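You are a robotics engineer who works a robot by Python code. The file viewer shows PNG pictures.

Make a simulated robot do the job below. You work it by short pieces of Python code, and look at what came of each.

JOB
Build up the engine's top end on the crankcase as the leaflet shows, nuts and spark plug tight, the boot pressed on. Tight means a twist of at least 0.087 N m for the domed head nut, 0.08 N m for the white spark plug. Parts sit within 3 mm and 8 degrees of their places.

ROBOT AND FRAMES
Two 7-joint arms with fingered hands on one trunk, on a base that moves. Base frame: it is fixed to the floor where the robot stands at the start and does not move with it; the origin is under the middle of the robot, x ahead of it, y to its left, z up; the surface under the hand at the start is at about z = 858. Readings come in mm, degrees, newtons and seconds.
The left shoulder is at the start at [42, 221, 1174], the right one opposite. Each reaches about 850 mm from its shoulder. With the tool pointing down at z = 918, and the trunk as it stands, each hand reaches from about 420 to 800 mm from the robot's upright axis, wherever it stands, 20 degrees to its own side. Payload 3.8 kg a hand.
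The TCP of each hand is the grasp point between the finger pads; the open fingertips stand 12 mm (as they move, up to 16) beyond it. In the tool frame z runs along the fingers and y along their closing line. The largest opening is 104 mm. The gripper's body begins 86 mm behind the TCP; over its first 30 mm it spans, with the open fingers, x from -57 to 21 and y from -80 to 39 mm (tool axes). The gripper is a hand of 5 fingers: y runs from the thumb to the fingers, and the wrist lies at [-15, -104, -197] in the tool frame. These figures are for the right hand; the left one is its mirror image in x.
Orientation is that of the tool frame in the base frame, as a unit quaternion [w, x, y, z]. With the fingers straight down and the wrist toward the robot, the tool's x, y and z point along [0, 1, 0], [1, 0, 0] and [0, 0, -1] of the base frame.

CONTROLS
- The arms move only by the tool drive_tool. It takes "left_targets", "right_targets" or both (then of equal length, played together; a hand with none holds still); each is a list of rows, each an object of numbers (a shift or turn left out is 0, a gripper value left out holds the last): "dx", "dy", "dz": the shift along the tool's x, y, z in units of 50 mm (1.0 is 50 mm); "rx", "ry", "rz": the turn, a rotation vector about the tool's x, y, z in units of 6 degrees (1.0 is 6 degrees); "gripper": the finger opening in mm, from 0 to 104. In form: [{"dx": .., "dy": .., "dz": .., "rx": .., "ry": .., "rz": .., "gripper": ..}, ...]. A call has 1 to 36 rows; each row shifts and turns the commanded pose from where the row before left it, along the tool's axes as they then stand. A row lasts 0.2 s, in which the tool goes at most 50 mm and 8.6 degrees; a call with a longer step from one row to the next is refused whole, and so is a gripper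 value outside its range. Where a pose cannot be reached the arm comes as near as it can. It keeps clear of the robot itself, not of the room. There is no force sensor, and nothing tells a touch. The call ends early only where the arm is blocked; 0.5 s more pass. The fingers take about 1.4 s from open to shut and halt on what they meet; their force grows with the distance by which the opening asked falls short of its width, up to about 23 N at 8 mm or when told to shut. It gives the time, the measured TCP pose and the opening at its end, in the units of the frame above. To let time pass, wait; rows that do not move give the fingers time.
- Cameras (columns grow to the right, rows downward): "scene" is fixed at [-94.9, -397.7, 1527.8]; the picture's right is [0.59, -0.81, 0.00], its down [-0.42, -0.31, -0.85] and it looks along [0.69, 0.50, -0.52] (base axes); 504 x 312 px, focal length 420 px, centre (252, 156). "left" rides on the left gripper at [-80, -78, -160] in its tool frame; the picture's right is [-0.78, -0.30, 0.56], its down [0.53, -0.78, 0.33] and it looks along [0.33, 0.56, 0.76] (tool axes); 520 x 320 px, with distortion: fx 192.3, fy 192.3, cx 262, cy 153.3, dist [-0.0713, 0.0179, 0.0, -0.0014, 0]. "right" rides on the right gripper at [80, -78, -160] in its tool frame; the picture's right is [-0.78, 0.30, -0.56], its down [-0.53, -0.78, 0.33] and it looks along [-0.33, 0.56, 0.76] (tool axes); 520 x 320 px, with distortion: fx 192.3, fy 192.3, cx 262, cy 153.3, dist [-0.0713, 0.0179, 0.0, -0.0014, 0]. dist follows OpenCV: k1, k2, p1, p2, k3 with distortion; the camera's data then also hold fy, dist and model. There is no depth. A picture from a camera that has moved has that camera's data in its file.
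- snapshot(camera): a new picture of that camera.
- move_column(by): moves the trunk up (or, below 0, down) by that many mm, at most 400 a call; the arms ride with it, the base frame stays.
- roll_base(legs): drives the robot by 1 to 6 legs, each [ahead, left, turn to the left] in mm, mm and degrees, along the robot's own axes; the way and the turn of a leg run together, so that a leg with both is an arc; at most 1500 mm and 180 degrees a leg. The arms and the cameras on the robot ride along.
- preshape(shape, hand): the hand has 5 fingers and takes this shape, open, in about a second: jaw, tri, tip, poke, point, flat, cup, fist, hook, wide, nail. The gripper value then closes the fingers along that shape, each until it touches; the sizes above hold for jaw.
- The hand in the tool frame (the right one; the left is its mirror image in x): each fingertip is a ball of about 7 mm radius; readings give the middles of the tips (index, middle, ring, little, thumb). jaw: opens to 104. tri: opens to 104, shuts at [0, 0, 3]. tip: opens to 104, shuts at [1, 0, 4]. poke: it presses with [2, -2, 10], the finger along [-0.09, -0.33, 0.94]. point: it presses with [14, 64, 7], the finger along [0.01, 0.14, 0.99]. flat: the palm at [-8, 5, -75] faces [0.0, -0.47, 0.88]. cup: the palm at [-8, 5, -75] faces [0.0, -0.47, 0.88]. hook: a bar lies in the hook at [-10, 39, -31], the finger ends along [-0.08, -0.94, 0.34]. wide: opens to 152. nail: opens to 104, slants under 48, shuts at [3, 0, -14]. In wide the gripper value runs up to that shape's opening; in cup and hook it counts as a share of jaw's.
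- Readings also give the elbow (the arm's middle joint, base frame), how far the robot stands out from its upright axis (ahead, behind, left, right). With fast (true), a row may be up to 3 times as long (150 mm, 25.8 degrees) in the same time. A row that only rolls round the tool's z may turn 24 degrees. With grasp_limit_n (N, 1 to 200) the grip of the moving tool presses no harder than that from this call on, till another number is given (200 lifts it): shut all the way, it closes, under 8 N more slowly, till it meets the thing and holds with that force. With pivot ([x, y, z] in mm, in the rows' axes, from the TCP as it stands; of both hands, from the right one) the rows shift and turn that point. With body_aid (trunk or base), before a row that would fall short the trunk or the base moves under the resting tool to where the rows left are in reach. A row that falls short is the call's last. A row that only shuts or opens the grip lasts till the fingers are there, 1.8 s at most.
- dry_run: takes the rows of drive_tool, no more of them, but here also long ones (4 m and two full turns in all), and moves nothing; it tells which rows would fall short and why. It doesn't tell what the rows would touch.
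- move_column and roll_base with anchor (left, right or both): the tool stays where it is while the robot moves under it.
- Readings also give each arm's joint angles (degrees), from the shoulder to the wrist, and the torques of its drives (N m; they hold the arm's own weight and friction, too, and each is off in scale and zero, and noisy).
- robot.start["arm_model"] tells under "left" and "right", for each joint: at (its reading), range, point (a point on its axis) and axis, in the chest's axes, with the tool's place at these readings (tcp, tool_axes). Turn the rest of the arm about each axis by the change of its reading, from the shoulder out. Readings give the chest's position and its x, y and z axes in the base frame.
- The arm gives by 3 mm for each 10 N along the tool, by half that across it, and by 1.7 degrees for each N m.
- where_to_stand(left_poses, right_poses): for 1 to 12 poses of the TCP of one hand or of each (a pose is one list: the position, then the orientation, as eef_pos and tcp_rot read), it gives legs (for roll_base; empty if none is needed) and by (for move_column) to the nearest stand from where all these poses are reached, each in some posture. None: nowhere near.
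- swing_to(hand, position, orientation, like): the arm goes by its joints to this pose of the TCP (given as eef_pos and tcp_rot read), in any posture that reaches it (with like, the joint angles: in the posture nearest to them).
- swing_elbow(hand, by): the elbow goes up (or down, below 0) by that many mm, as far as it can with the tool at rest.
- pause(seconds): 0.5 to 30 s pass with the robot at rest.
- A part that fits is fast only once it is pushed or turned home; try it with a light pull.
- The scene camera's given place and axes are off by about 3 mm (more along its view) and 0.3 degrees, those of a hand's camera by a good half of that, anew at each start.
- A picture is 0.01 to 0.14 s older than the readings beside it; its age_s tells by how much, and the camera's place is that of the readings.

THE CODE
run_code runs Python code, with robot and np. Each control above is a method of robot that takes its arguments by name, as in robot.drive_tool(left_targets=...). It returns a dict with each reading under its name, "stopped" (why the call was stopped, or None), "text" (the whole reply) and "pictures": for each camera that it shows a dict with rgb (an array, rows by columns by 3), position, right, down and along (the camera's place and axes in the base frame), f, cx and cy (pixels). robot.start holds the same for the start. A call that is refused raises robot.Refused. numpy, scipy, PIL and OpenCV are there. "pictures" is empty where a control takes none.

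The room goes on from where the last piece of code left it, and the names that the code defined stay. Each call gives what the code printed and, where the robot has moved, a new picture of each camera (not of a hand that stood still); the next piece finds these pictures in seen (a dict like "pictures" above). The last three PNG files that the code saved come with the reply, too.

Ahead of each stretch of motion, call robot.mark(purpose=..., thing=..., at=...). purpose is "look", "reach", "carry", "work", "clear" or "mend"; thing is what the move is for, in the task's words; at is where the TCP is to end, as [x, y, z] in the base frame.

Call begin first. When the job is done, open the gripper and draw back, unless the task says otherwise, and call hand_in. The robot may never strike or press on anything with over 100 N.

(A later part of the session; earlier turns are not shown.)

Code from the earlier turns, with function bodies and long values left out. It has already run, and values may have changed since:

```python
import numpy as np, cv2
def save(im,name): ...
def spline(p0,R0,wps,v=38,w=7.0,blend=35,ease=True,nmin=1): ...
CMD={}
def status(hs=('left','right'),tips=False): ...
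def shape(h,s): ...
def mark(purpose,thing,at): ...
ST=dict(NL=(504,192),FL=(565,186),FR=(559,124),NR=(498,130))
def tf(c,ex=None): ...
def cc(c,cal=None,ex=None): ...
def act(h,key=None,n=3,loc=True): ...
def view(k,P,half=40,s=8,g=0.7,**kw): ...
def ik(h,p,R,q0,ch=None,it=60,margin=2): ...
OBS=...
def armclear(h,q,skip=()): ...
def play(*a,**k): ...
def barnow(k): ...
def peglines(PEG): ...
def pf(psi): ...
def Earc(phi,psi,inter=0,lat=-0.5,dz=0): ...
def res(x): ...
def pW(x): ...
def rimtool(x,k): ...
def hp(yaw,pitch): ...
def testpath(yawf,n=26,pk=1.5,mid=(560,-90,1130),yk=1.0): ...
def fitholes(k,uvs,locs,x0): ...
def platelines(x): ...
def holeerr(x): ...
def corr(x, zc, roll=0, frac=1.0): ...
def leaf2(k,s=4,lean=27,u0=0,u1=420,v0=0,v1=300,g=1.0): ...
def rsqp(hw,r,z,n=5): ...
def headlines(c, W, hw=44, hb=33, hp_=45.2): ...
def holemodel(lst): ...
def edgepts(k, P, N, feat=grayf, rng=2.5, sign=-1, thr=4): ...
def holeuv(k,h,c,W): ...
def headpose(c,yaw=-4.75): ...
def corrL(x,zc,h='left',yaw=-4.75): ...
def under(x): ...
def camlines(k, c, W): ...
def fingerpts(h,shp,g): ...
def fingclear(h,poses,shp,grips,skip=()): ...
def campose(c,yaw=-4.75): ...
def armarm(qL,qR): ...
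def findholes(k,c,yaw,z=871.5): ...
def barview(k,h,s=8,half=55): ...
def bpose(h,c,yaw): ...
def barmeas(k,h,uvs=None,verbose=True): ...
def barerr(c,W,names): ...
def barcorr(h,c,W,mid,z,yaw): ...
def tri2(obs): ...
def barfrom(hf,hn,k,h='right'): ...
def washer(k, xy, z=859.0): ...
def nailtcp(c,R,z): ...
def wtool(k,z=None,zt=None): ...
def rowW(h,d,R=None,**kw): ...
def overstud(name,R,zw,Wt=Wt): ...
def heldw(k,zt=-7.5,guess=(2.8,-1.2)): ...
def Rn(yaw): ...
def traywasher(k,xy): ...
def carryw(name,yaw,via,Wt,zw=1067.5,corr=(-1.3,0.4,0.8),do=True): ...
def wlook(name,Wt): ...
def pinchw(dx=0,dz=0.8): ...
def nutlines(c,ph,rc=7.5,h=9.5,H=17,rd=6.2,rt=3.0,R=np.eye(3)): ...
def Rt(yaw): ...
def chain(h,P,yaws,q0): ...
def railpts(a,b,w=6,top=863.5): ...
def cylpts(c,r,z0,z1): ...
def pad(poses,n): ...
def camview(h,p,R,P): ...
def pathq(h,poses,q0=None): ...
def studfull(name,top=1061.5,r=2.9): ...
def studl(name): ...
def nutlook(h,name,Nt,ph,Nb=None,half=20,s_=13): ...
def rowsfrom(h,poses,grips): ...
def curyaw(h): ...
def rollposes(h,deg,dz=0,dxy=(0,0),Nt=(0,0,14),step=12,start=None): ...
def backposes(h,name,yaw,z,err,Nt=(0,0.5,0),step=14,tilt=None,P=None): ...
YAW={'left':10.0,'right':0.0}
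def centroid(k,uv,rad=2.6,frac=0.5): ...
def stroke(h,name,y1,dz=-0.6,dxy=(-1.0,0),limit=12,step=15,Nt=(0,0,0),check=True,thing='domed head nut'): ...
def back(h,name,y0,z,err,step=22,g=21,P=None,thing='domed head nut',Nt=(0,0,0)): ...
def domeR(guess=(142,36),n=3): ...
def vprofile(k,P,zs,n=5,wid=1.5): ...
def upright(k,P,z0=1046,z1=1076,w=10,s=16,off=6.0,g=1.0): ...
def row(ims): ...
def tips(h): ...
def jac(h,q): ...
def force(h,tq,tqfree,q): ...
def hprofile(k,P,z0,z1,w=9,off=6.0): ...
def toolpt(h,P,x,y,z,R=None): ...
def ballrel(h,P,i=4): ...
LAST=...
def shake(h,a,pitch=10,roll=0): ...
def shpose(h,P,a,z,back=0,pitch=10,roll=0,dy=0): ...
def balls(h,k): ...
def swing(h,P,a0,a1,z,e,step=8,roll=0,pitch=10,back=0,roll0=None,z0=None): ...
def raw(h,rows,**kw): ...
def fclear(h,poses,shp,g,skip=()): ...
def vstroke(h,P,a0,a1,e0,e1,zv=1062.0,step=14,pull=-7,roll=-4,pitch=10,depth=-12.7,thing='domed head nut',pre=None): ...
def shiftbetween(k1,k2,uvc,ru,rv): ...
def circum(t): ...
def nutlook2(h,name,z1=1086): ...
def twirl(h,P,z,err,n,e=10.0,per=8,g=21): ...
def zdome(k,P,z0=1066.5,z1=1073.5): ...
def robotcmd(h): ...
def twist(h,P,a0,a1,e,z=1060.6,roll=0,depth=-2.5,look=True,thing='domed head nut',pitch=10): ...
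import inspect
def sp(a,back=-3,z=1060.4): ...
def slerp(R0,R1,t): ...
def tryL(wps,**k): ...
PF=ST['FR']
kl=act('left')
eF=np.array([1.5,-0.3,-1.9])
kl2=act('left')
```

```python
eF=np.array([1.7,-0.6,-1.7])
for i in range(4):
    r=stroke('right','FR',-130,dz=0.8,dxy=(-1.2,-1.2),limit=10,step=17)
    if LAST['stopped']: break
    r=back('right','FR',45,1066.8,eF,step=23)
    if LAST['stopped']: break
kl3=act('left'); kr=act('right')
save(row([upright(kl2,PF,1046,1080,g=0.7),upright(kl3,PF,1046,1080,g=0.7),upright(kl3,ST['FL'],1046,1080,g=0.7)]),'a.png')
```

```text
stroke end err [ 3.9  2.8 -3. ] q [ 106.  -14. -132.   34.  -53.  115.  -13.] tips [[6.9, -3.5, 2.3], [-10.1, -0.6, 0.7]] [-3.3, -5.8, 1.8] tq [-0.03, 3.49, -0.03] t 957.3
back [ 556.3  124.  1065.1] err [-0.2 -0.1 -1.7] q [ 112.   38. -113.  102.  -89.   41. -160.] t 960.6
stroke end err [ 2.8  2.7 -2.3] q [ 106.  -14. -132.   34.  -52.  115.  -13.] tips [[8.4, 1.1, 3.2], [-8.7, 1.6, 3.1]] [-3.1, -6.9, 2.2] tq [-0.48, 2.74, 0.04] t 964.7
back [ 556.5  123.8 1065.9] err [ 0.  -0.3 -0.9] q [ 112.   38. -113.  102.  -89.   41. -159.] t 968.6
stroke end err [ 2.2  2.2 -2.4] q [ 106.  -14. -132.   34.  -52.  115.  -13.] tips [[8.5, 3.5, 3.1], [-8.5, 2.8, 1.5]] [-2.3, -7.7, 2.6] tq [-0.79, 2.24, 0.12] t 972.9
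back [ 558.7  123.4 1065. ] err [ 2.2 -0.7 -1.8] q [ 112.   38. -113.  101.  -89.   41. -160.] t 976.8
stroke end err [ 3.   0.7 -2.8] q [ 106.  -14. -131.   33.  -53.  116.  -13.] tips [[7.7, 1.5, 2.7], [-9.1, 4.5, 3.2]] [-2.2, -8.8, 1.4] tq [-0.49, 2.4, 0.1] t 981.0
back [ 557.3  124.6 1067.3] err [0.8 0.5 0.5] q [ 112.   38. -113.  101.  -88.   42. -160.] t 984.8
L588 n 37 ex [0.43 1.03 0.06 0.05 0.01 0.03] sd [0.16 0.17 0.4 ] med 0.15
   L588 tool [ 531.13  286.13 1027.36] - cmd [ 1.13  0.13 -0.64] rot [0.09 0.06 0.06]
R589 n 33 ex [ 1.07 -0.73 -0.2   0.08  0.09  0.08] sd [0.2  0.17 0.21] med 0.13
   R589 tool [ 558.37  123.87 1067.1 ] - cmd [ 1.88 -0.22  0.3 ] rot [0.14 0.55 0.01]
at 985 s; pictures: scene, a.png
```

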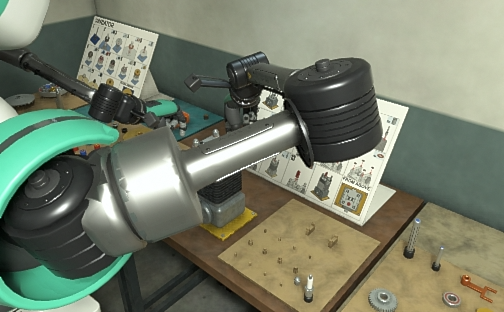

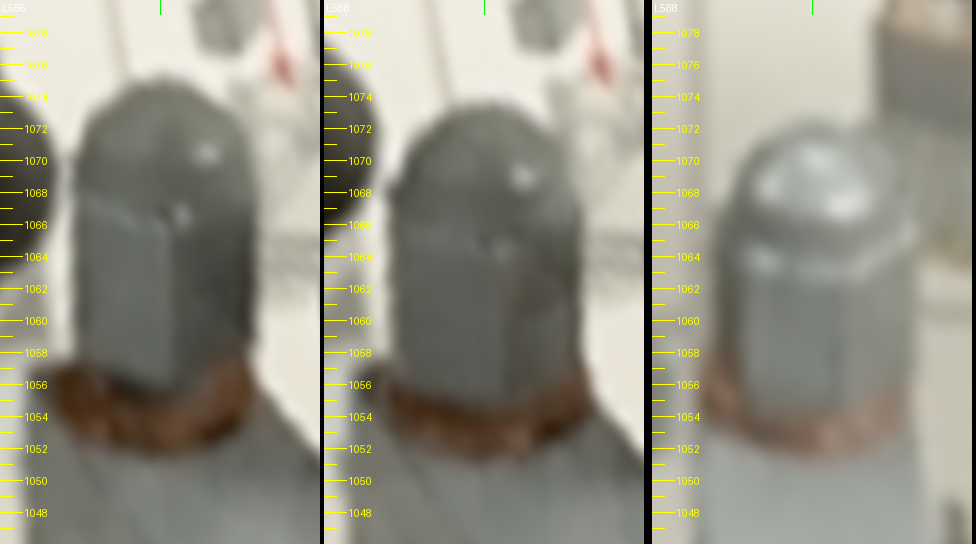

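```python
ks=[kl3]
for i in range(3):
    r=stroke('right','FR',-130,dz=0.5,dxy=(-0.5,-0.7),limit=10,step=17)
    if LAST['stopped']: break
    r=back('right','FR',45,1066.6,eF,step=23)
    if LAST['stopped']: break
    ks.append(act('left'))
kr=act('right')
save(row([upright(k,PF,1046,1080,g=0.7) for k in ks]),'a.png')
```

```text
stroke end err [ 0.6  0.8 -1.8] q [ 107.  -15. -135.   33.  -49.  115.  -14.] tips [[8.1, 7.4, 4.0], [-9.9, 4.7, 3.8]] [0.0, -12.2, 2.7] tq [-0.28, 1.35, 0.02] t 989.0
back [ 556.6  123.9 1066. ] err [ 0.1 -0.2 -0.6] q [ 113.   38. -114.  102.  -88.   41. -160.] t 992.6
L590 n 38 ex [ 0.36  0.81 -0.08  0.07 -0.03  0.07] sd [0.16 0.17 0.4 ] med 0.13
   L590 tool [ 531.06  285.81 1027.32] - cmd [ 1.06 -0.19 -0.68] rot [0.12 0.02 0.1 ]
stroke end err [ 1.8  1.3 -0.9] q [ 105.  -14. -130.   33.  -55.  116.  -13.] tips [[7.6, 2.6, 3.1], [-8.4, 4.6, 2.5]] [-2.1, -8.2, 2.9] tq [-0.55, 1.86, 0.11] t 996.8
back [ 557.8  124.8 1065.8] err [ 1.3  0.7 -0.8] q [ 113.   38. -114.  102.  -89.   41. -160.] t 1000.3
L591 n 37 ex [ 0.07  1.2   0.38  0.06 -0.01  0.05] sd [0.16 0.17 0.39] med 0.14
   L591 tool [ 531.07  285.9  1026.98] - cmd [ 1.07 -0.1  -1.02] rot [0.1  0.07 0.08]
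stroke end err [ 0.9  0.5 -3.8] q [ 105.  -14. -131.   33.  -54.  116.  -13.] tips [[7.9, 2.5, 2.1], [-7.5, 5.6, 3.4]] [-1.4, -9.2, 2.9] tq [0.68, 2.27, -0.11] t 1004.7
back [ 557.4  124.7 1066.1] err [ 0.9  0.6 -0.5] q [ 111.   38. -112.  102.  -90.   42. -159.] t 1008.2
L592 n 38 ex [-0.84  1.08 -0.64  0.08  0.02  0.06] sd [0.16 0.17 0.4 ] med 0.15
   L592 tool [ 531.16  285.98 1027.36] - cmd [ 1.16 -0.02 -0.64] rot [0.12 0.07 0.08]
R593 n 33 ex [ 0.99 -0.66 -1.43  0.01  0.14 -0.08] sd [0.2  0.17 0.22] med 0.15
   R593 tool [ 558.39  124.04 1064.67] - cmd [ 1.9  -0.05 -1.93] rot [ 0.09  0.09 -0.11]
at 1008 s; pictures: scene, a.png
```

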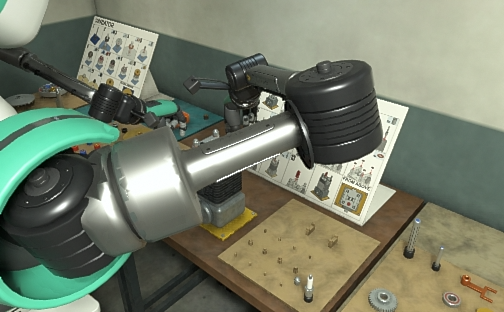

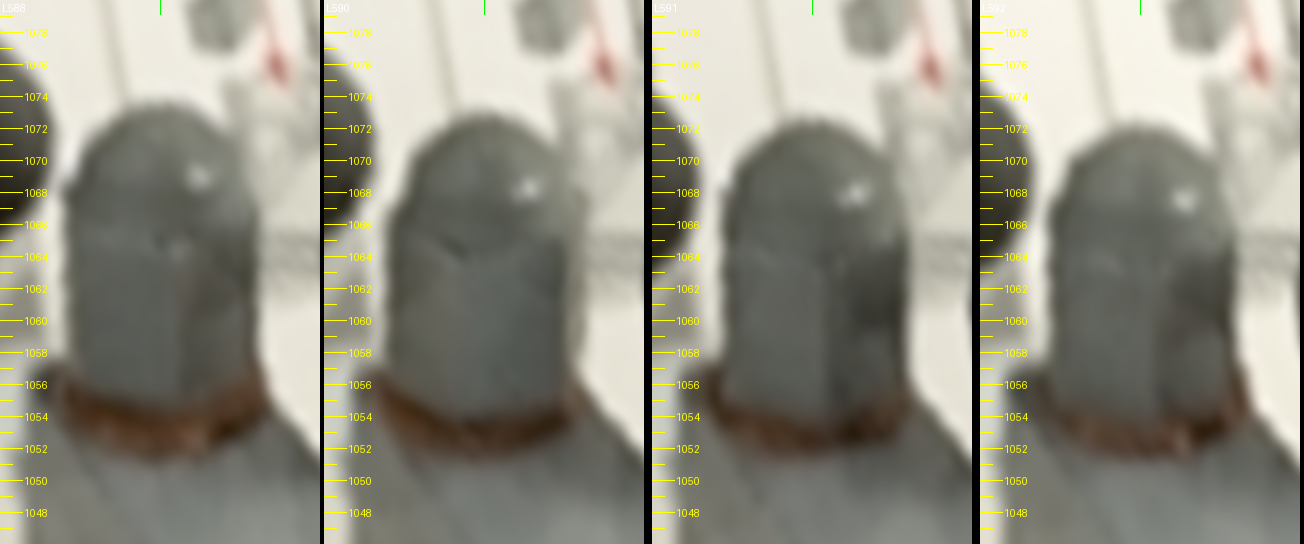

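```python
r=stroke('right','FR',-130,dz=0.5,dxy=(-0.5,-0.7),limit=11,step=17)
ke=act('left')
save(row([upright(k,PF,1046,1080,g=0.7) for k in [ks[-1],ke]]+[upright(ke,ST['FL'],1046,1080,g=0.7)]),'a.png')
```

```text
stroke end err [ 0.2 -1.1 -0.1] q [ 106.  -14. -132.   34.  -53.  116.  -14.] tips [[8.1, -1.0, 1.8], [-8.6, 5.7, 3.7]] [-8.3, -6.4, 0.4] tq [0.35, 0.22, -0.05] t 1012.3
L594 n 43 ex [-0.82  1.07 -0.88  0.06 -0.02  0.04] sd [0.16 0.17 0.39] med 0.10
   L594 tool [ 530.68  285.57 1027.42] - cmd [ 0.68 -0.43 -0.58] rot [0.13 0.01 0.06]
at 1012 s; pictures: scene, right, a.png
```

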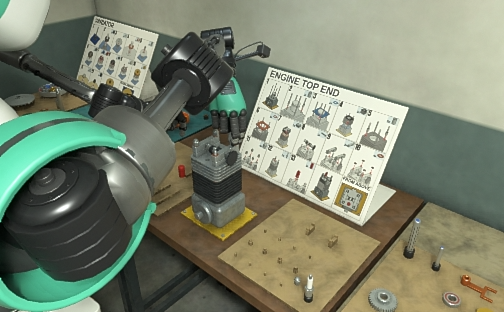

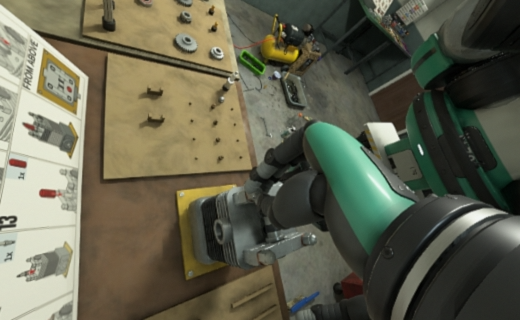

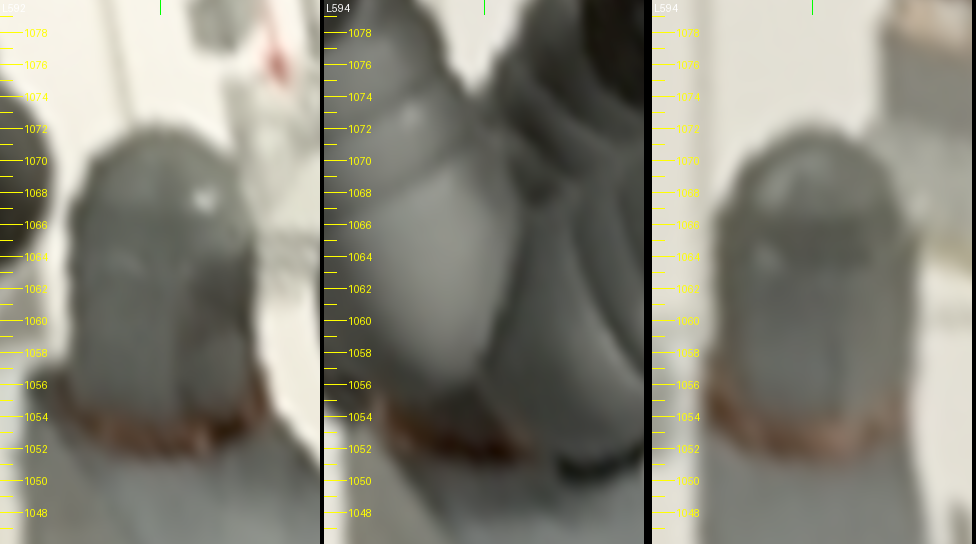

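```python
r=back('right','FR',-10,1067.0,np.array([1.7,0,-1.5]),step=23)
ks.append(act('left')); kr=act('right')
save(row([upright(k,PF,1046,1080,g=0.7) for k in ks[-3:]]),'a.png')
save(row([view(kr,np.array([*PF[:2],1063.]),half=16,s=14),view(ks[-1],np.array([*PF[:2],1063.]),half=16,s=10)]),'b.png')
```

```text
back [ 557.   123.6 1064. ] err [ 0.5  0.1 -3. ] q [ 117.   25. -116.  104. -110.   69.  -86.] t 1015.2
L595 n 43 ex [-0.94  0.82 -0.71  0.09 -0.    0.07] sd [0.17 0.17 0.4 ] med 0.14
   L595 tool [ 530.76  285.82 1027.49] - cmd [ 0.76 -0.18 -0.51] rot [0.12 0.04 0.09]
R596 n 80 ex [-0.07  0.55  0.81 -0.04  0.1  -0.03] sd [0.14 0.13 0.13] med 0.12
   R596 tool [ 556.93  124.15 1064.81] - cmd [ 0.44  0.65 -2.19] rot [-0.03  0.41  0.22]
at 1015 s; pictures: scene, right, a.png, b.png
```

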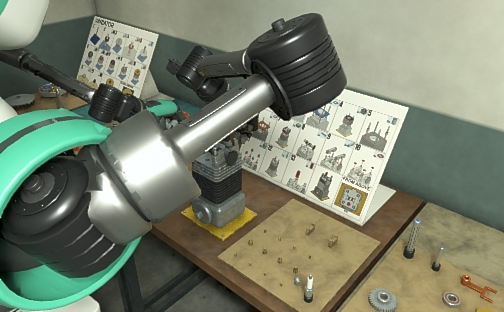

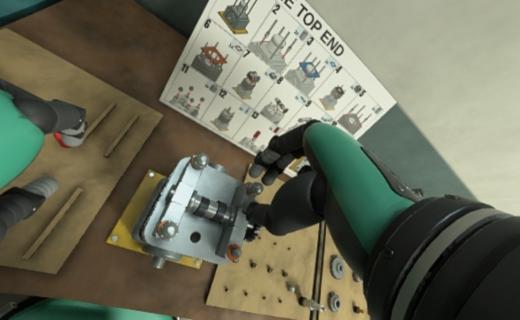

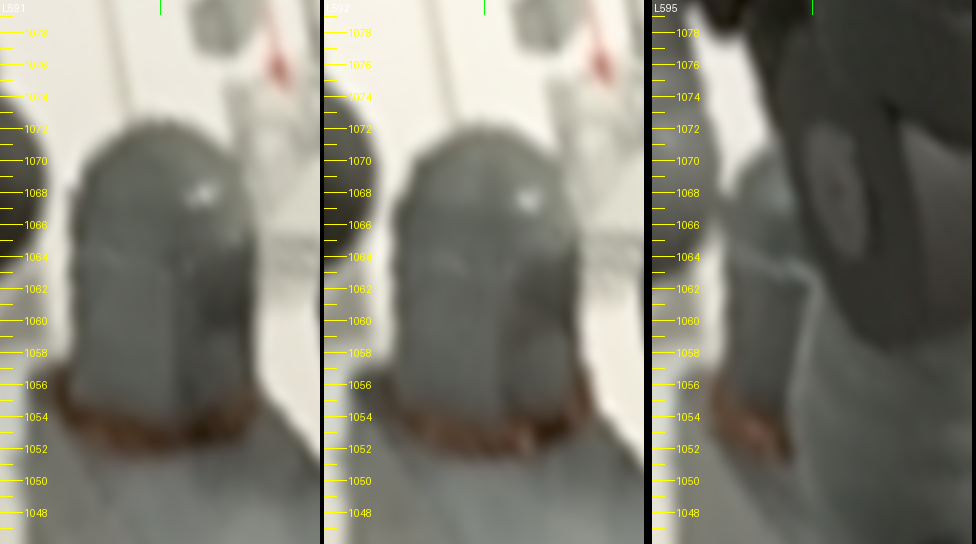

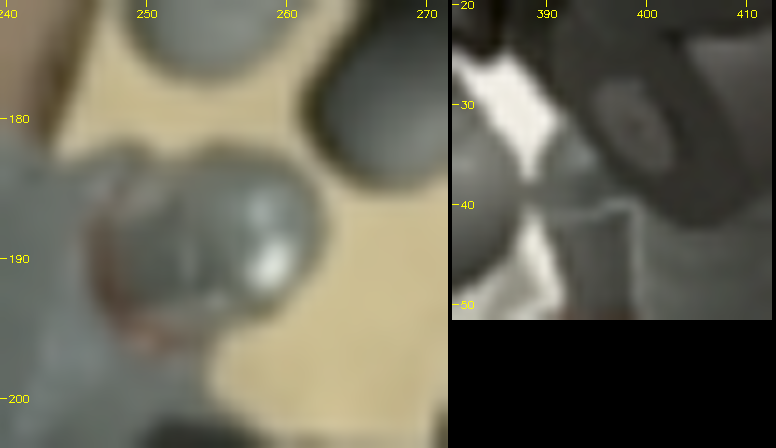

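```python
qR=np.array(LAST['right_joint angles']); qL=np.array(LAST['left_joint angles'])
print([ (k if isinstance(OBS,dict) else k[0]) for k in OBS] if not isinstance(OBS,dict) else list(OBS.keys()))
p,R=shpose('right',PF,-95,1061.5,-12.7,10,0); print(np.round(p,1)); print(np.round(R,2))
# lean path from the present pose
p0,R0=CMD['right']
for aa in (-60,-80,-100):
    pe,Re=shpose('right',PF,aa,1064,30,10,0)
    poses=spline(p0,R0,[(p0+np.array([0,0,25.]),R0),(shpose('right',PF,aa,1090,35,45,0)),(pe,Re)],v=30,w=7.8)
    qs=pathq('right',poses)
    print(aa,len(poses)); 
    for q in qs[::3]+[qs[-1]]: print('    ',np.round(q))
q=qs[-1]
for a in range(-30,-160,-10):
    p,R=shpose('right',PF,a,1061.5,-12.7,10,0)
    q,e=ik('right',p,R,qs[-1])
    print(a,np.round(q),round(float(e),3),armclear('right',q)[:2],fclear('right',[(p,R)],'tip',8,skip=('sFR',)),armarm(qL,q))
```

```text
['studs', 'cyl', 'plug', 'head', 'boot', 'leaflet', 'nb', 'camshaft', 'barL', 'barR', 'rails', 'sNL', 'sFL', 'sFR', 'sNR']
[ 559.   132.7 1059.9]
[[ 0.02  1.    0.09]
 [ 0.17 -0.09  0.98]
 [ 0.98  0.   -0.17]]
-60 15
     [ 119.   25. -115.  104. -109.   70.  -87.]
     [ 116.   39. -111.  106. -102.   53. -105.]
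     [ 105.   49. -103.   99.  -76.   41. -141.]
     [  71.   46.  -65.   85.  -63.   55. -170.]
     [  40.   16.   -9.   73.  -89.   83. -170.]
     [  37.    5.    5.   69.  -97.   91. -170.]
-80 13
     [ 119.   25. -115.  104. -109.   70.  -87.]
     [ 116.   42. -112.  110. -107.   52.  -96.]
     [ 107.   55. -108.  108.  -86.   30. -122.]
     [  79.   60.  -89.  102.  -46.   21. -164.]
     [  35.   47.  -41.   94.  -53.   34. -170.]
     [  35.   47.  -41.   94.  -53.   34. -170.]
-100 13
     [ 119.   25. -115.  104. -109.   70.  -87.]
     [ 118.   41. -113.  114. -114.   56.  -81.]
     [ 111.   57. -112.  120. -125.   37.  -71.]
     [  86.   66. -100.  119. -158.   17.  -44.]
     [  35.   60.  -54.  114. -161.    5.  -55.]
     [  35.   60.  -54.  114. -161.    5.  -55.]
-30 [  43.   14.  -19.   59.  -76.   97. -161.] 0.484 [(29.8, 'body', 'cyl'), (29.8, 'body', 'head')] [(-0.5, 'camshaft', [0.0, -18.0, -7.0])] 106
-40 [  19.    9.    5.   75.  -97.   96. -141.] 1.115 [(10.7, 'fore', 'plug'), (38.6, 'wrist', 'plug')] [(-0.7, 'camshaft', [0.0, -18.0, -7.0])] 179
-50 [  12.   13.    5.   85. -100.   86. -139.] 1.143 [(21.4, 'wrist', 'plug'), (22.5, 'fore', 'plug')] [(-0.8, 'camshaft', [0.0, -21.0, -12.0])] 203
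-60 [  15.   30.   -8.   97.  -96.   61. -135.] 0.791 [(93.6, 'body', 'plug'), (96.8, 'fore', 'plug')] [(-0.3, 'camshaft', [0.0, -21.0, -12.0])] 197
-70 [  88.   47. -114.   86. -155.  -36.  -42.] 0.0 [(64.3, 'body', 'camshaft'), (64.7, 'body', 'head')] [(-0.1, 'camshaft', [0.0, -24.0, -17.0])] 103
-80 [  76.   53.  -98.   96. -159.  -20.  -44.] 0.0 [(60.9, 'body', 'camshaft'), (66.2, 'body', 'head')] [(-0.0, 'camshaft', [0.0, -27.0, -23.0])] 103
-90 [  58.   56.  -79.  104. -155.   -5.  -54.] 0.0 [(58.0, 'body', 'camshaft'), (68.1, 'body', 'head')] [(0.0, 'camshaft', [0.0, -27.0, -23.0])] 103
-100 [  34.   51.  -53.  111. -161.   10.  -60.] 0.0 [(52.6, 'body', 'camshaft'), (62.7, 'body', 'head')] [(0.0, 'camshaft', [0.0, -29.0, -30.0])] 103
-110 [  12.   33.  -29.  116. -161.   24.  -81.] 0.0 [(45.0, 'body', 'camshaft'), (50.1, 'body', 'head')] [(0.2, 'camshaft', [0.0, -31.0, -36.0])] 104
-120 [  -3.   -4.  -11.  120. -161.   36. -119.] 0.0 [(38.5, 'body', 'camshaft'), (38.7, 'body', 'head')] [(-0.2, 'camshaft', [-10.0, 5.0, -36.0])] 104
-130 [  -9.  -21.   -7.  120. -162.   32. -134.] 0.069 [(32.3, 'body', 'head'), (36.7, 'body', 'camshaft')] [(-3.9, 'camshaft', [-10.0, 5.0, -36.0])] 106
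-140 [ -12.  -21.   -8.  118. -162.   21. -135.] 0.192 [(31.0, 'body', 'head'), (34.0, 'body', 'cyl')] [(-5.7, 'camshaft', [-10.0, 5.0, -36.0])] 102
-150 [ -14.  -21.   -9.  115. -162.   10. -137.] 0.318 [(31.4, 'body', 'head'), (32.9, 'body', 'cyl')] [(-7.6, 'camshaft', [-27.0, 5.0, -36.0])] 98
at 1015 s; pictures: none, as the robot has not moved
```

```python
def leanposes(h,P,start,amid,a0,zv=1063,back0=22,roll=0,first=None):
    p0,R0=start
    w=[]
    if first is not None: w.append(first)
    w+= [shpose(h,P,amid,1080,30,32,0), shpose(h,P,(amid+a0)/2,1066,28,12,roll), shpose(h,P,a0,zv,back0,10,roll)]
    return spline(p0,R0,w,v=25,w=7.8,blend=10)
up=shpose('right',PF,-108,1078,14,68,0)
print(np.round(up[0],1))
pA=spline(p0,R0,[(p0+np.array([0,0,14.]),R0),up],v=16,w=7.5,blend=6)
for amid,a0 in [(-112,-65),(-118,-65),(-112,-75),(-105,-65)]:
    pB=leanposes('right',PF,up,amid,a0)
    pC=[shpose('right',PF,a0,1061.5,b,10,0) for b in (10,-2,-12.7)]+[shpose('right',PF,a,1061.5,-12.7,10,0) for a in np.linspace(a0,a0-52,8)[1:]]
    allp=pA+pB+pC
    rows=rowsfrom('right',allp,[24]*len(allp))
    d=robot.dry_run(right_targets=rows[:36]); print(amid,a0,len(pA),len(pB),len(rows),d['text'][:330].replace('\n',' | '))
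    qs=pathq('right',allp)
    for q in qs[len(pA)::3]: print('     ',np.round(q))
```

```text
[ 556.2  117.3 1094. ]
-112 -65 6 13 29 every row is in reach | right fingertips at the last pose, as now bent (base frame): [[581.0, 128.0, 1065.0], [580.0, 125.0, 1047.0], [530.0, 82.0, 1042.0], [525.0, 76.0, 1031.0], [547.0, 143.0, 1057.0]]
      [ 116.   42. -114.  117. -122.   58.  -65.]
      [ 106.   57. -112.  126. -149.   43.  -42.]
      [  74.   66.  -89.  119. -160.   17.  -44.]
      [  81.   58. -103.   97. -160.  -22.  -42.]
      [  89.   45. -115.   76. -162.  -48.  -35.]
      [  88.   44. -114.   81. -160.  -43.  -38.]
      [  69.   56.  -91.  102. -144.  -11.  -62.]
      [  11.   31.  -27.  116. -156.   25.  -87.]
-118 -65 6 14 30 every row is in reach | right fingertips at the last pose, as now bent (base frame): [[581.0, 128.0, 1065.0], [580.0, 125.0, 1047.0], [530.0, 82.0, 1042.0], [525.0, 76.0, 1031.0], [547.0, 143.0, 1056.0]]
      [ 116.   42. -114.  117. -122.   58.  -64.]
      [ 107.   55. -113.  127. -150.   50.  -38.]
      [  57.   64.  -70.  124. -161.   31.  -48.]
      [  73.   62.  -94.  105. -150.  -11.  -54.]
      [  89.   47. -114.   80. -161.  -44.  -36.]
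      [  88.   44. -114.   80. -161.  -44.  -37.]
      [  80.   53. -104.   96. -152.  -22.  -50.]
      [  26.   46.  -43.  113. -152.   14.  -75.]
-112 -75 6 12 28 every row is in reach | right fingertips at the last pose, as now bent (base frame): [[582.0, 124.0, 1065.0], [580.0, 122.0, 1047.0], [523.0, 88.0, 1042.0], [518.0, 82.0, 1031.0], [551.0, 144.0, 1057.0]]
      [ 116.   42. -114.  117. -122.   58.  -65.]
      [ 106.   57. -113.  126. -148.   44.  -43.]
      [  63.   65.  -78.  120. -160.   19.  -47.]
      [  77.   59.  -98.   99. -160.  -19.  -43.]
      [  84.   52. -107.   90. -160.  -31.  -40.]
      [  75.   54.  -98.   98. -153.  -17.  -50.]
      [  23.   44.  -40.  114. -159.   17.  -70.]
      [  -8.  -21.   -7.  120. -162.   35. -134.]
-105 -65 6 13 29 every row is in reach | right fingertips at the last pose, as now bent (base frame): [[581.0, 128.0, 1065.0], [580.0, 125.0, 1047.0], [530.0, 83.0, 1042.0], [525.0, 76.0, 1031.0], [547.0, 143.0, 1056.0]]
      [ 116.   42. -114.  117. -122.   57.  -66.]
      [ 107.   58. -113.  123. -141.   38.  -53.]
      [  91.   65. -106.  117. -161.   10.  -39.]
      [  83.   58. -104.   96. -161.  -24.  -40.]
      [  90.   45. -116.   76. -160.  -48.  -36.]
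      [  89.   44. -115.   81. -159.  -43.  -39.]
      [  69.   56.  -92.  102. -142.  -11.  -63.]
      [  11.   30.  -26.  116. -155.   26.  -89.]
at 1015 s; pictures: scene
```

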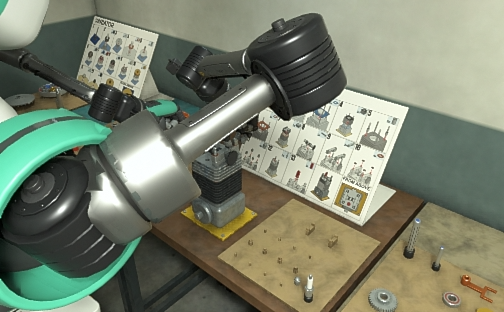

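```python
print(min(fclear('right',pA[2:],'tri',21,skip=('sFR',))))
mark('reach','domed head nut',up[0])
r=play({'right':pA},{'right':[22]*len(pA)})
shape('right','tip')
kl=act('left'); kr=act('right')
save(row([upright(ks[-2],PF,1046,1080,g=0.7),upright(kl,PF,1046,1080,g=0.7),upright(kr,PF,1046,1080,g=0.7)]),'a.png')
for k in (kl,kr):
    c=cc(k) if callable(cc) else None
    print(k, {kk:(np.round(v,1) if kk in('position',) else None) for kk,v in c.items() if kk=='position'} if isinstance(c,dict) else type(c))
```

```text
(24.3, 'barR', [0.0, -18.0, 3.0])
right pos [ 556.9  116.9 1092.2] err [ 0.71 -0.43 -1.84] rot err [-0.01  0.21 -0.11] grip 21.7 tri q [ 116.   39. -114.  115. -119.   60.  -67.]
t 1016.6 stopped None
right pos [ 557.1  117.1 1092. ] err [ 0.91 -0.23 -2.04] rot err [-0.16  0.23 -0.12] grip 93.2 tip q [ 116.   39. -114.  115. -119.   60.  -68.]
   tips [[1.3, 56.9, 3.3], [-8.6, -3.8, -43.2], [-25.2, -7.5, -55.1], [-36.7, -8.2, -61.2], [-0.4, -58.2, 1.5]]
t 1017.5 stopped None
L597 n 47 ex [-0.9   0.99 -0.8   0.07 -0.01  0.06] sd [0.16 0.16 0.39] med 0.11
   L597 tool [ 530.9   285.99 1027.3 ] - cmd [ 0.9  -0.01 -0.7 ] rot [0.11 0.03 0.08]
R598 n 87 ex [ 0.47  0.48 -1.49 -0.1   0.04 -0.1 ] sd [0.16 0.18 0.18] med 0.12
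   R598 tool [ 557.57  117.58 1090.51] - cmd [ 1.38  0.25 -3.53] rot [ 0.05  0.27 -0.3 ]
L597 {'position': array([ 402.2,  206.3, 1148.6])}
R598 {'position': array([ 489. ,  155.6, 1271.5])}
at 1021 s; pictures: scene, right, a.png
```

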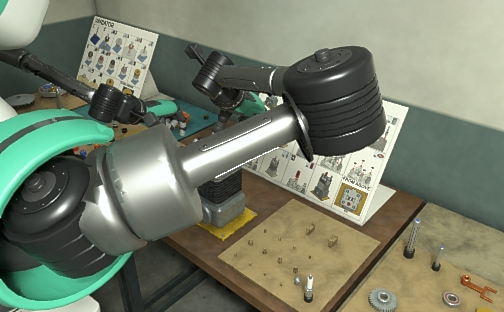

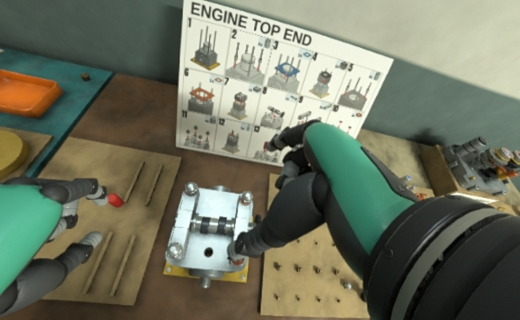

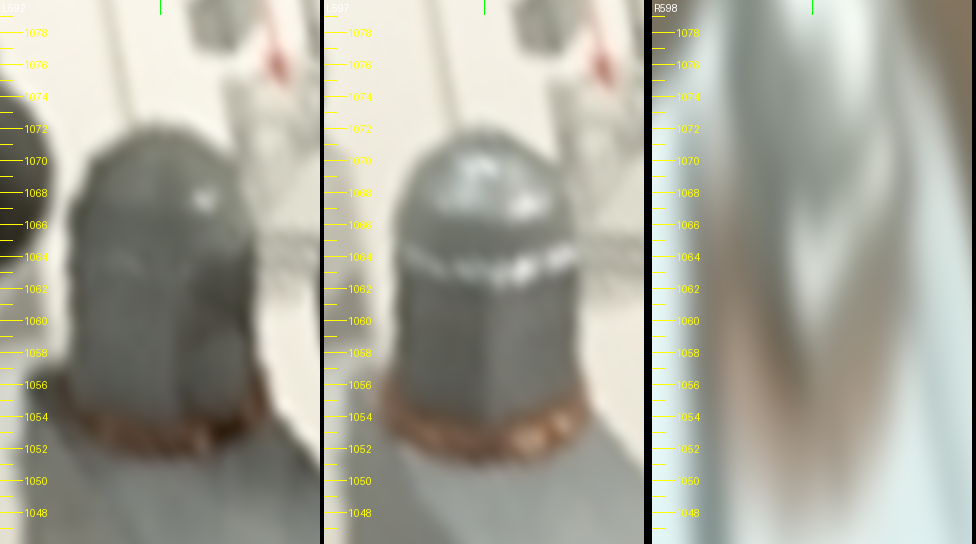

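```python
a0=-56
st=CMD['right']
for amid in (-106,):
    pB=leanposes('right',PF,st,amid,a0)
    pC=[shpose('right',PF,a0,1061.5,b,10,0) for b in (10,-2,-12.7)]+[shpose('right',PF,a,1061.5,-12.7,10,0) for a in np.linspace(a0,a0-52,8)[1:]]
    allp=pB+pC
    rows=rowsfrom('right',allp,[26]*len(allp))
    d=robot.dry_run(right_targets=rows[:36]); print(amid,a0,len(pB),len(rows),d['text'][:330].replace('\n',' | '))
    qs=pathq('right',allp)
    for q,pp_ in zip(qs,allp): print('     ',np.round(q),np.round(pp_[0]),armclear('right',q)[:1],armarm(qL,q))
gB=[max(26,93-14*(i+1)) for i in range(len(pB))]
for i,pp_ in enumerate(allp):
    g=gB[i] if i<len(pB) else 26
    print(i,g,fclear('right',[pp_],'tip',g,skip=('sFR',) if i>=len(pB) else ()))
```

```text
-106 -56 14 24 every row is in reach | right fingertips at the last pose, as now bent (base frame): [[617.0, 116.0, 1057.0], [543.0, 88.0, 1056.0], [536.0, 79.0, 1042.0], [533.0, 71.0, 1032.0], [505.0, 151.0, 1057.0]]
      [ 115.   42. -113.  117. -122.   57.  -66.] [ 556.  115. 1094.] [(110.8, 'body', 'sNR')] 110
      [ 113.   48. -113.  120. -128.   51.  -62.] [ 554.  111. 1095.] [(110.6, 'body', 'camshaft')] 119
      [ 110.   53. -113.  122. -134.   45.  -57.] [ 553.  107. 1096.] [(109.2, 'body', 'camshaft')] 128
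      [ 106.   58. -112.  124. -143.   39.  -51.] [ 552.  102. 1096.] [(108.1, 'body', 'camshaft')] 136
      [ 100.   62. -110.  124. -153.   32.  -43.] [ 552.   99. 1095.] [(105.5, 'body', 'camshaft')] 140
      [  96.   64. -108.  121. -158.   22.  -40.] [ 553.   96. 1093.] [(104.9, 'body', 'camshaft')] 143
      [  93.   64. -108.  116. -159.   10.  -40.] [ 555.   95. 1088.] [(105.5, 'body', 'camshaft')] 145
      [  89.   63. -106.  110. -160.   -2.  -40.] [ 558.   94. 1083.] [(103.9, 'body', 'camshaft')] 145
      [  86.   61. -105.  103. -161.  -14.  -40.] [ 561.   94. 1077.] [(102.6, 'body', 'camshaft')] 145
      [  85.   57. -106.   95. -161.  -26.  -39.] [ 563.   94. 1073.] [(102.2, 'body', 'camshaft')] 144
      [  90.   51. -114.   86. -160.  -37.  -38.] [ 566.   97. 1071.] [(102.6, 'body', 'camshaft')] 142
      [  92.   44. -118.   76. -159.  -49.  -36.] [ 569.  100. 1069.] [(101.2, 'body', 'head')] 139
      [  91.   39. -119.   67. -161.  -58.  -34.] [ 571.  102. 1068.] [(99.2, 'body', 'head')] 137
      [  90.   36. -119.   63. -161.  -62.  -33.] [ 572.  103. 1067.] [(98.6, 'body', 'head')] 136
      [  90.   37. -119.   65. -161.  -60.  -34.] [ 566.  113. 1064.] [(86.3, 'body', 'head')] 124
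      [  90.   37. -118.   68. -161.  -58.  -35.] [ 559.  122. 1062.] [(74.3, 'body', 'head')] 113
      [  90.   37. -118.   70. -161.  -56.  -35.] [ 553.  131. 1060.] [(63.6, 'body', 'head')] 103
      [  90.   42. -117.   79. -158.  -45.  -39.] [ 554.  132. 1060.] [(64.1, 'body', 'head')] 103
      [  88.   47. -114.   87. -154.  -35.  -43.] [ 555.  132. 1060.] [(64.0, 'body', 'camshaft')] 103
      [  84.   52. -108.   95. -149.  -24.  -50.] [ 556.  133. 1060.] [(61.6, 'body', 'camshaft')] 103
      [  74.   55.  -97.  101. -141.  -14.  -62.] [ 557.  133. 1060.] [(59.2, 'body', 'camshaft')] 103
      [  51.   56.  -71.  107. -134.   -1.  -78.] [ 559.  133. 1060.] [(57.2, 'body', 'camshaft')] 103
      [  27.   47.  -44.  112. -144.   13.  -82.] [ 560.  133. 1060.] [(52.1, 'body', 'camshaft')] 103
      [  15.   37.  -32.  116. -158.   22.  -79.] [ 561.  132. 1060.] [(46.5, 'body', 'camshaft')] 104
0 79 [(23.1, 'sNR', [0.0, -48.0, 3.0])]
1 65 [(26.5, 'sNR', [0.0, -40.0, 3.0])]
2 51 [(31.3, 'sNR', [0.0, -34.0, 3.0])]
3 37 [(32.4, 'camshaft', [0.0, -26.0, 3.0])]
4 26 [(31.5, 'camshaft', [0.0, -21.0, 3.0])]
5 26 [(29.3, 'camshaft', [0.0, -21.0, 3.0])]
6 26 [(25.7, 'camshaft', [0.0, -21.0, 3.0])]
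7 26 [(20.6, 'camshaft', [0.0, -21.0, 3.0])]
8 26 [(16.2, 'camshaft', [0.0, -21.0, 3.0])]
9 26 [(13.3, 'camshaft', [0.0, -21.0, 3.0])]
10 26 [(11.4, 'camshaft', [0.0, -21.0, 3.0])]
11 26 [(10.7, 'camshaft', [0.0, -21.0, 3.0])]
12 26 [(10.8, 'camshaft', [0.0, -21.0, 3.0])]
13 26 [(11.0, 'camshaft', [0.0, -21.0, 3.0])]
14 26 [(1.9, 'camshaft', [0.0, -21.0, 3.0])]
15 26 [(0.0, 'camshaft', [0.0, -24.0, -2.0])]
16 26 [(-1.1, 'camshaft', [0.0, -26.0, -7.0])]
17 26 [(-0.7, 'camshaft', [0.0, -28.0, -12.0])]
18 26 [(-0.3, 'camshaft', [0.0, -28.0, -12.0])]
19 26 [(-0.1, 'camshaft', [0.0, -31.0, -17.0])]
20 26 [(-0.1, 'camshaft', [0.0, -33.0, -23.0])]
21 26 [(0.1, 'camshaft', [0.0, -34.0, -30.0])]
22 26 [(0.0, 'camshaft', [0.0, -34.0, -30.0])]
23 26 [(0.2, 'camshaft', [0.0, -36.0, -36.0])]
at 1023 s; pictures: scene
```

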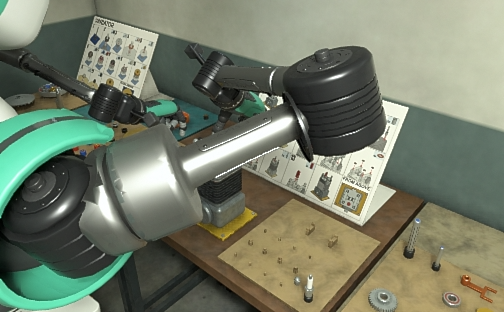

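```python
print('left roll -4 y axis', np.round(shpose('left',ST['NL'],100,1062,-12.7,10,-4)[1][:,1],3))
print('right roll +4 y axis', np.round(shpose('right',PF,-56,1062,-12.7,10,4)[1][:,1],3))
pB=leanposes('right',PF,st,-106,a0,zv=1064,back0=20,roll=2)
gB=[max(26,93-14*(i+1)) for i in range(len(pB))]
mark('reach','domed head nut',pB[-1][0])
r=play({'right':pB},{'right':gB},grasp_limit_n=200)
kr=act('right'); kl=act('left')
print(LAST['right_fingertips'])
save(row([view(kl,np.array([*PF[:2],1060.]),half=45,s=5),view(kr,np.array([*PF[:2],1060.]),half=50,s=6)]),'a.png')
```

```text
left roll -4 y axis [ 0.98  0.18 -0.07]
right roll +4 y axis [ 0.83  0.55 -0.07]
right pos [ 570.9  105.  1064.2] err [-0.12  0.53 -3.85] rot err [0.05 0.   0.03] grip 26.6 tip q [  93.   35. -125.   64. -156.  -62.  -34.]
t 1027.0 stopped None
R599 n 41 ex [-0.42  0.54 -0.85 -0.08  0.01  0.07] sd [0.16 0.19 0.23] med 0.19
   R599 tool [ 570.48  105.54 1063.35] - cmd [-0.53  1.07 -4.7 ] rot [0.01 0.28 0.  ]
L600 n 44 ex [-0.94  0.89 -0.71  0.08  0.    0.07] sd [0.17 0.17 0.4 ] med 0.13
   L600 tool [ 530.66  285.69 1027.49] - cmd [ 0.66 -0.31 -0.51] rot [0.13 0.03 0.08]
[[0.5, 19.0, 2.5], [-9.3, -3.5, -46.9], [-25.2, -7.5, -55.1], [-36.3, -8.3, -61.8], [-1.0, -20.9, 3.1]]
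at 1027 s; pictures: scene, right, a.png
```

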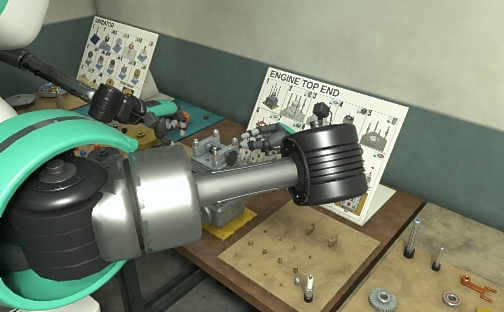

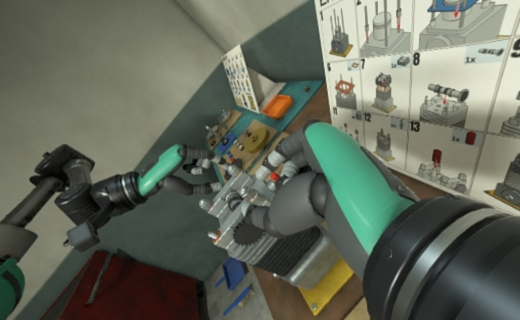

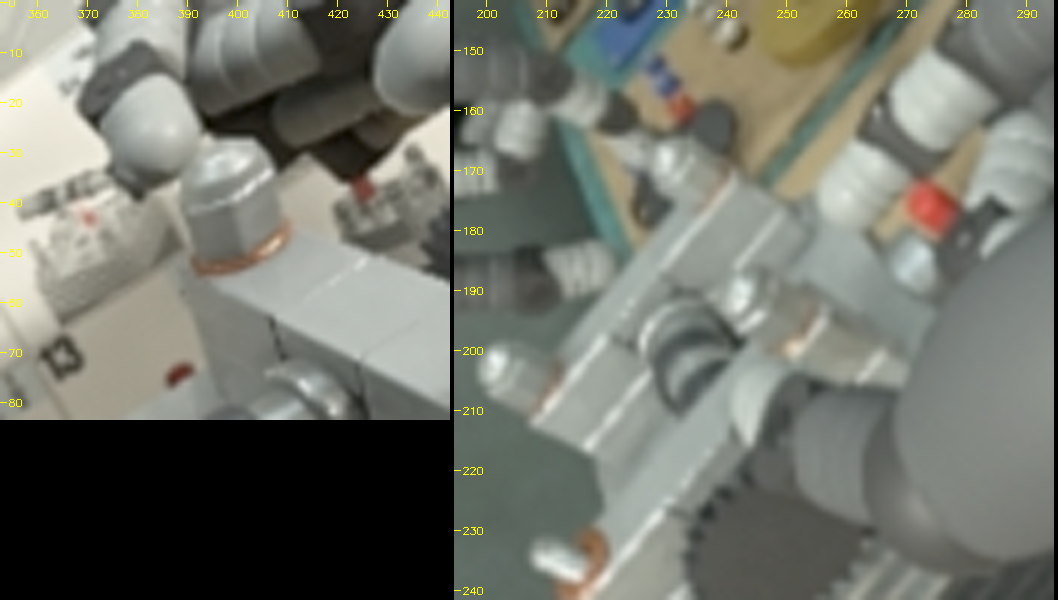

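```python
e0=np.array([-0.3,0.8,-4.6])
def spR(P,a,back,z,e,roll=4):
    p,R=shpose('right',P,a,z,back,10,roll); return (p-e,R)
poses=[spR(PF,a0,12,1063.6,e0,3),spR(PF,a0,1,1063.2,e0),spR(PF,a0,-8,1062.8,e0),spR(PF,a0,-12.7,1062.5,e0)]
mark('reach','domed head nut',poses[-1][0]+e0)
r=play({'right':poses},{'right':[24]*4})
kr=act('right'); kl=act('left')
print(LAST['right_fingertips'])
def nut_in_tool(k,P,z=1060.5):
    p,R=tf(k) if False else (None,None)
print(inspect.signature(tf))
save(row([view(kl,np.array([*PF[:2],1060.]),half=35,s=7),view(kr,np.array([*PF[:2],1060.]),half=35,s=8)]),'a.png')
```

```text
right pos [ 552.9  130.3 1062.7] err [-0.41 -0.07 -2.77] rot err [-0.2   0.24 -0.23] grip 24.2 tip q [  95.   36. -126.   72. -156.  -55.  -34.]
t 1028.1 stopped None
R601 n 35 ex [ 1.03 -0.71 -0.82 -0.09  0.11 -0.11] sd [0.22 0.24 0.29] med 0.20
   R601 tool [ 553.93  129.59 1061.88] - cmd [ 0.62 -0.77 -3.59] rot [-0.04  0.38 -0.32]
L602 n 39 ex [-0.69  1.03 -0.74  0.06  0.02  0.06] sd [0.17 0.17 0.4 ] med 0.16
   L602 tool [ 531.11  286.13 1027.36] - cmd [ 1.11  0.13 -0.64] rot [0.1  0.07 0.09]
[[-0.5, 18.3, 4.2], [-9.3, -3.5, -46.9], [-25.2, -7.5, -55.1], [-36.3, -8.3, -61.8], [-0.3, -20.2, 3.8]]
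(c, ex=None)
at 1028 s; pictures: scene, right, a.png
```

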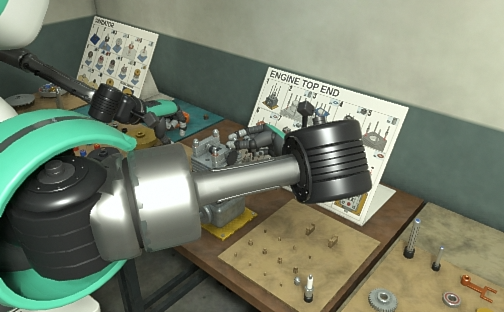

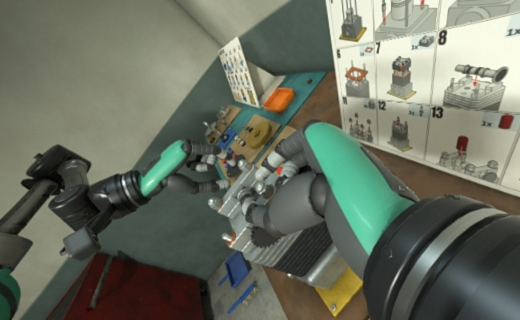

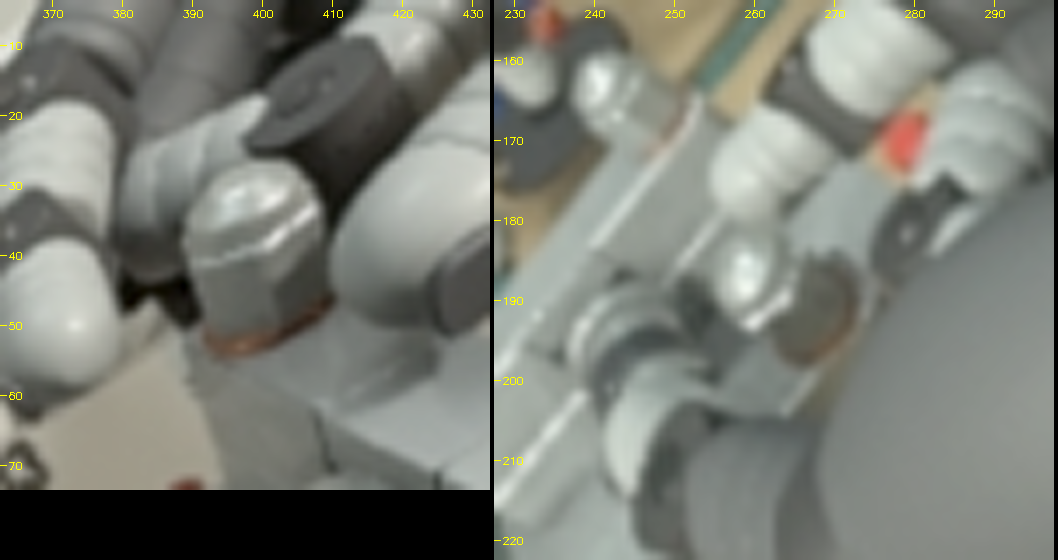

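```python
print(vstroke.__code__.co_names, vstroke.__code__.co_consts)
_raw=raw; _mark=mark; _cmd=dict(CMD)
class Stop(Exception): pass
def fake(h,rows,**kw):
    global ROWS; ROWS=rows; print(kw)
    for r_ in rows: print({k:round(v,2) for k,v in r_.items()})
    raise Stop()
raw=fake; mark=lambda *a,**k:None
e0=np.array([0.6,-0.7,-3.5]); e1=np.array([0.4,0,-2.8])
try:
    vstroke('right',PF,-56,-108,e0,e1,zv=1061.8,step=13,pull=-7.5,roll=-4)
except Stop: pass
finally:
    raw=_raw; mark=_mark
d=robot.dry_run(right_targets=ROWS); print(d['text'][:300])
print(CMD['right'][0],_cmd['right'][0])
```

```text
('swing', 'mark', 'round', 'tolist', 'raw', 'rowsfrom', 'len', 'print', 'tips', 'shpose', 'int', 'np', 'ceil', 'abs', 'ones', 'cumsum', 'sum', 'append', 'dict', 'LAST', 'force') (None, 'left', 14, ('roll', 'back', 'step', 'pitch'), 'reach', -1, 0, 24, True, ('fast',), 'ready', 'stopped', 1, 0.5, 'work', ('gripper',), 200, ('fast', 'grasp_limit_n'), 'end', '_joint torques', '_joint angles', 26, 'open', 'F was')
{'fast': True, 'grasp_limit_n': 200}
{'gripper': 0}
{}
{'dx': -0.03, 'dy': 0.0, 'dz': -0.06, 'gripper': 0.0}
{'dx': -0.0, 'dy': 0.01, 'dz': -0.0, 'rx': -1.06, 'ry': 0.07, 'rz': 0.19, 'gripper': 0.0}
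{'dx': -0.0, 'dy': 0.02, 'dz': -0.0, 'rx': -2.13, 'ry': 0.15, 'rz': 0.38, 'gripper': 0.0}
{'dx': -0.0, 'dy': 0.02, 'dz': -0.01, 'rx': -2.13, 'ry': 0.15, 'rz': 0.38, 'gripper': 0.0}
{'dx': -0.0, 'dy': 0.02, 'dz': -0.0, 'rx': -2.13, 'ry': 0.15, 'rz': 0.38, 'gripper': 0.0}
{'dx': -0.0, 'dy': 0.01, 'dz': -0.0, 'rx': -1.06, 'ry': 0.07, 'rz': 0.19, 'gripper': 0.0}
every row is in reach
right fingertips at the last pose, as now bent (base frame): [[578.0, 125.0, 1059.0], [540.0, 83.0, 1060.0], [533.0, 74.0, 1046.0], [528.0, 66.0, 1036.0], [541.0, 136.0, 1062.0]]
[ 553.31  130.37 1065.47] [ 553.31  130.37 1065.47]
at 1028 s; pictures: scene
```

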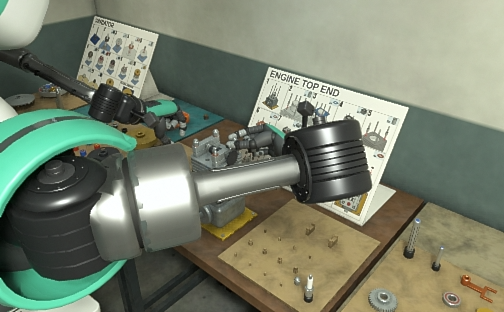

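```python
kl0=kl
r=vstroke('right',PF,-56,-108,e0,e1,zv=1061.8,step=13,pull=-7.5,roll=-4)
status()
kl=act('left'); kr=act('right')
save(row([upright('L597',PF,1046,1076,g=0.8),upright(kl,PF,1046,1076,g=0.8)]),'a.png')
save(row([view(kl,np.array([*PF[:2],1060.]),half=35,s=7),view(kr,np.array([*PF[:2],1060.]),half=35,s=8)]),'b.png')
```

```text
Traceback (most recent call last):
  File "code437", line 4, in raw
    r=_raw(h,rows,**kw)
  File "code437", line 4, in raw
    r=_raw(h,rows,**kw)
  File "code437", line 4, in raw
    r=_raw(h,rows,**kw)
RecursionError: maximum recursion depth exceeded
at 1028 s; pictures: none, as the robot has not moved
```

```python
import gc, types, dis
fs=[o for o in gc.get_objects() if isinstance(o,types.FunctionType) and o.__name__ in('raw','_raw')]
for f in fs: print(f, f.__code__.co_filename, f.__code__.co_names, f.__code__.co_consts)
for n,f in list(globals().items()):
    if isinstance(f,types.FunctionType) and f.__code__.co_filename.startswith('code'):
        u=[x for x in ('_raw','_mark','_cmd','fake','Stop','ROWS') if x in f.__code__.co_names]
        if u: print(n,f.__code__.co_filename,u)
dis.dis(raw)
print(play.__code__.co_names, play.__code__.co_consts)
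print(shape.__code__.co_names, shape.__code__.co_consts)
```

```text
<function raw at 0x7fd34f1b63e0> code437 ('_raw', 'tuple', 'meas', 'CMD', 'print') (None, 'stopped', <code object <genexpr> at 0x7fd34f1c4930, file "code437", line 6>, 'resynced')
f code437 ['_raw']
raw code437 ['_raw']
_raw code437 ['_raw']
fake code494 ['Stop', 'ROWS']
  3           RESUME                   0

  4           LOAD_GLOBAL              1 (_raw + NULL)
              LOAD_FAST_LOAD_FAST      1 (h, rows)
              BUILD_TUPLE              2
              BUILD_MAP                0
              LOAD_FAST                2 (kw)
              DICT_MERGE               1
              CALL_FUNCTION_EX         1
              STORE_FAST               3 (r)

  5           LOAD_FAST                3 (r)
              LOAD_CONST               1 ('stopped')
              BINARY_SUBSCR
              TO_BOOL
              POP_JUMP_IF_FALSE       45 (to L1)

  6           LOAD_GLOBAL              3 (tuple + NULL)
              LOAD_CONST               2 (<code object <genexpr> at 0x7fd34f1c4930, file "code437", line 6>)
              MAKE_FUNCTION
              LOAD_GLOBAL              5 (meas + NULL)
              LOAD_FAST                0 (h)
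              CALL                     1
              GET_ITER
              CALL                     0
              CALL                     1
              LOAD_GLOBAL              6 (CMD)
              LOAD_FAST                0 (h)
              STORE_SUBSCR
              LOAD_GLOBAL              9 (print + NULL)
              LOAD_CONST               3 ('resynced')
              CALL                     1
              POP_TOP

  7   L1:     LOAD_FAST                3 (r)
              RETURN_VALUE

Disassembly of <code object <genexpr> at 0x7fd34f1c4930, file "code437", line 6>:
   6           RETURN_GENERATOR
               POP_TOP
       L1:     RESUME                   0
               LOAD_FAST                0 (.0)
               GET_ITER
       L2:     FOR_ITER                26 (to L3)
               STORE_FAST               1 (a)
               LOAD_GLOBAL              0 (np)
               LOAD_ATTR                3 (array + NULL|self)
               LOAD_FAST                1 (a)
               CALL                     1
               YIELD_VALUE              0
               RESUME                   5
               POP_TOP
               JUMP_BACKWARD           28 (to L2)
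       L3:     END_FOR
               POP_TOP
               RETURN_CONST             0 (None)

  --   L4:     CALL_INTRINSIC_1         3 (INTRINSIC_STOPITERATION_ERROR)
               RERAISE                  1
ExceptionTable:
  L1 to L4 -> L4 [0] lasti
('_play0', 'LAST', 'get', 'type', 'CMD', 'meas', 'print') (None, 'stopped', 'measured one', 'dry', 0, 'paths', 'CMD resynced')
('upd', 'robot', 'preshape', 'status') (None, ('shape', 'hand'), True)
at 1028 s; pictures: none, as the robot has not moved
```

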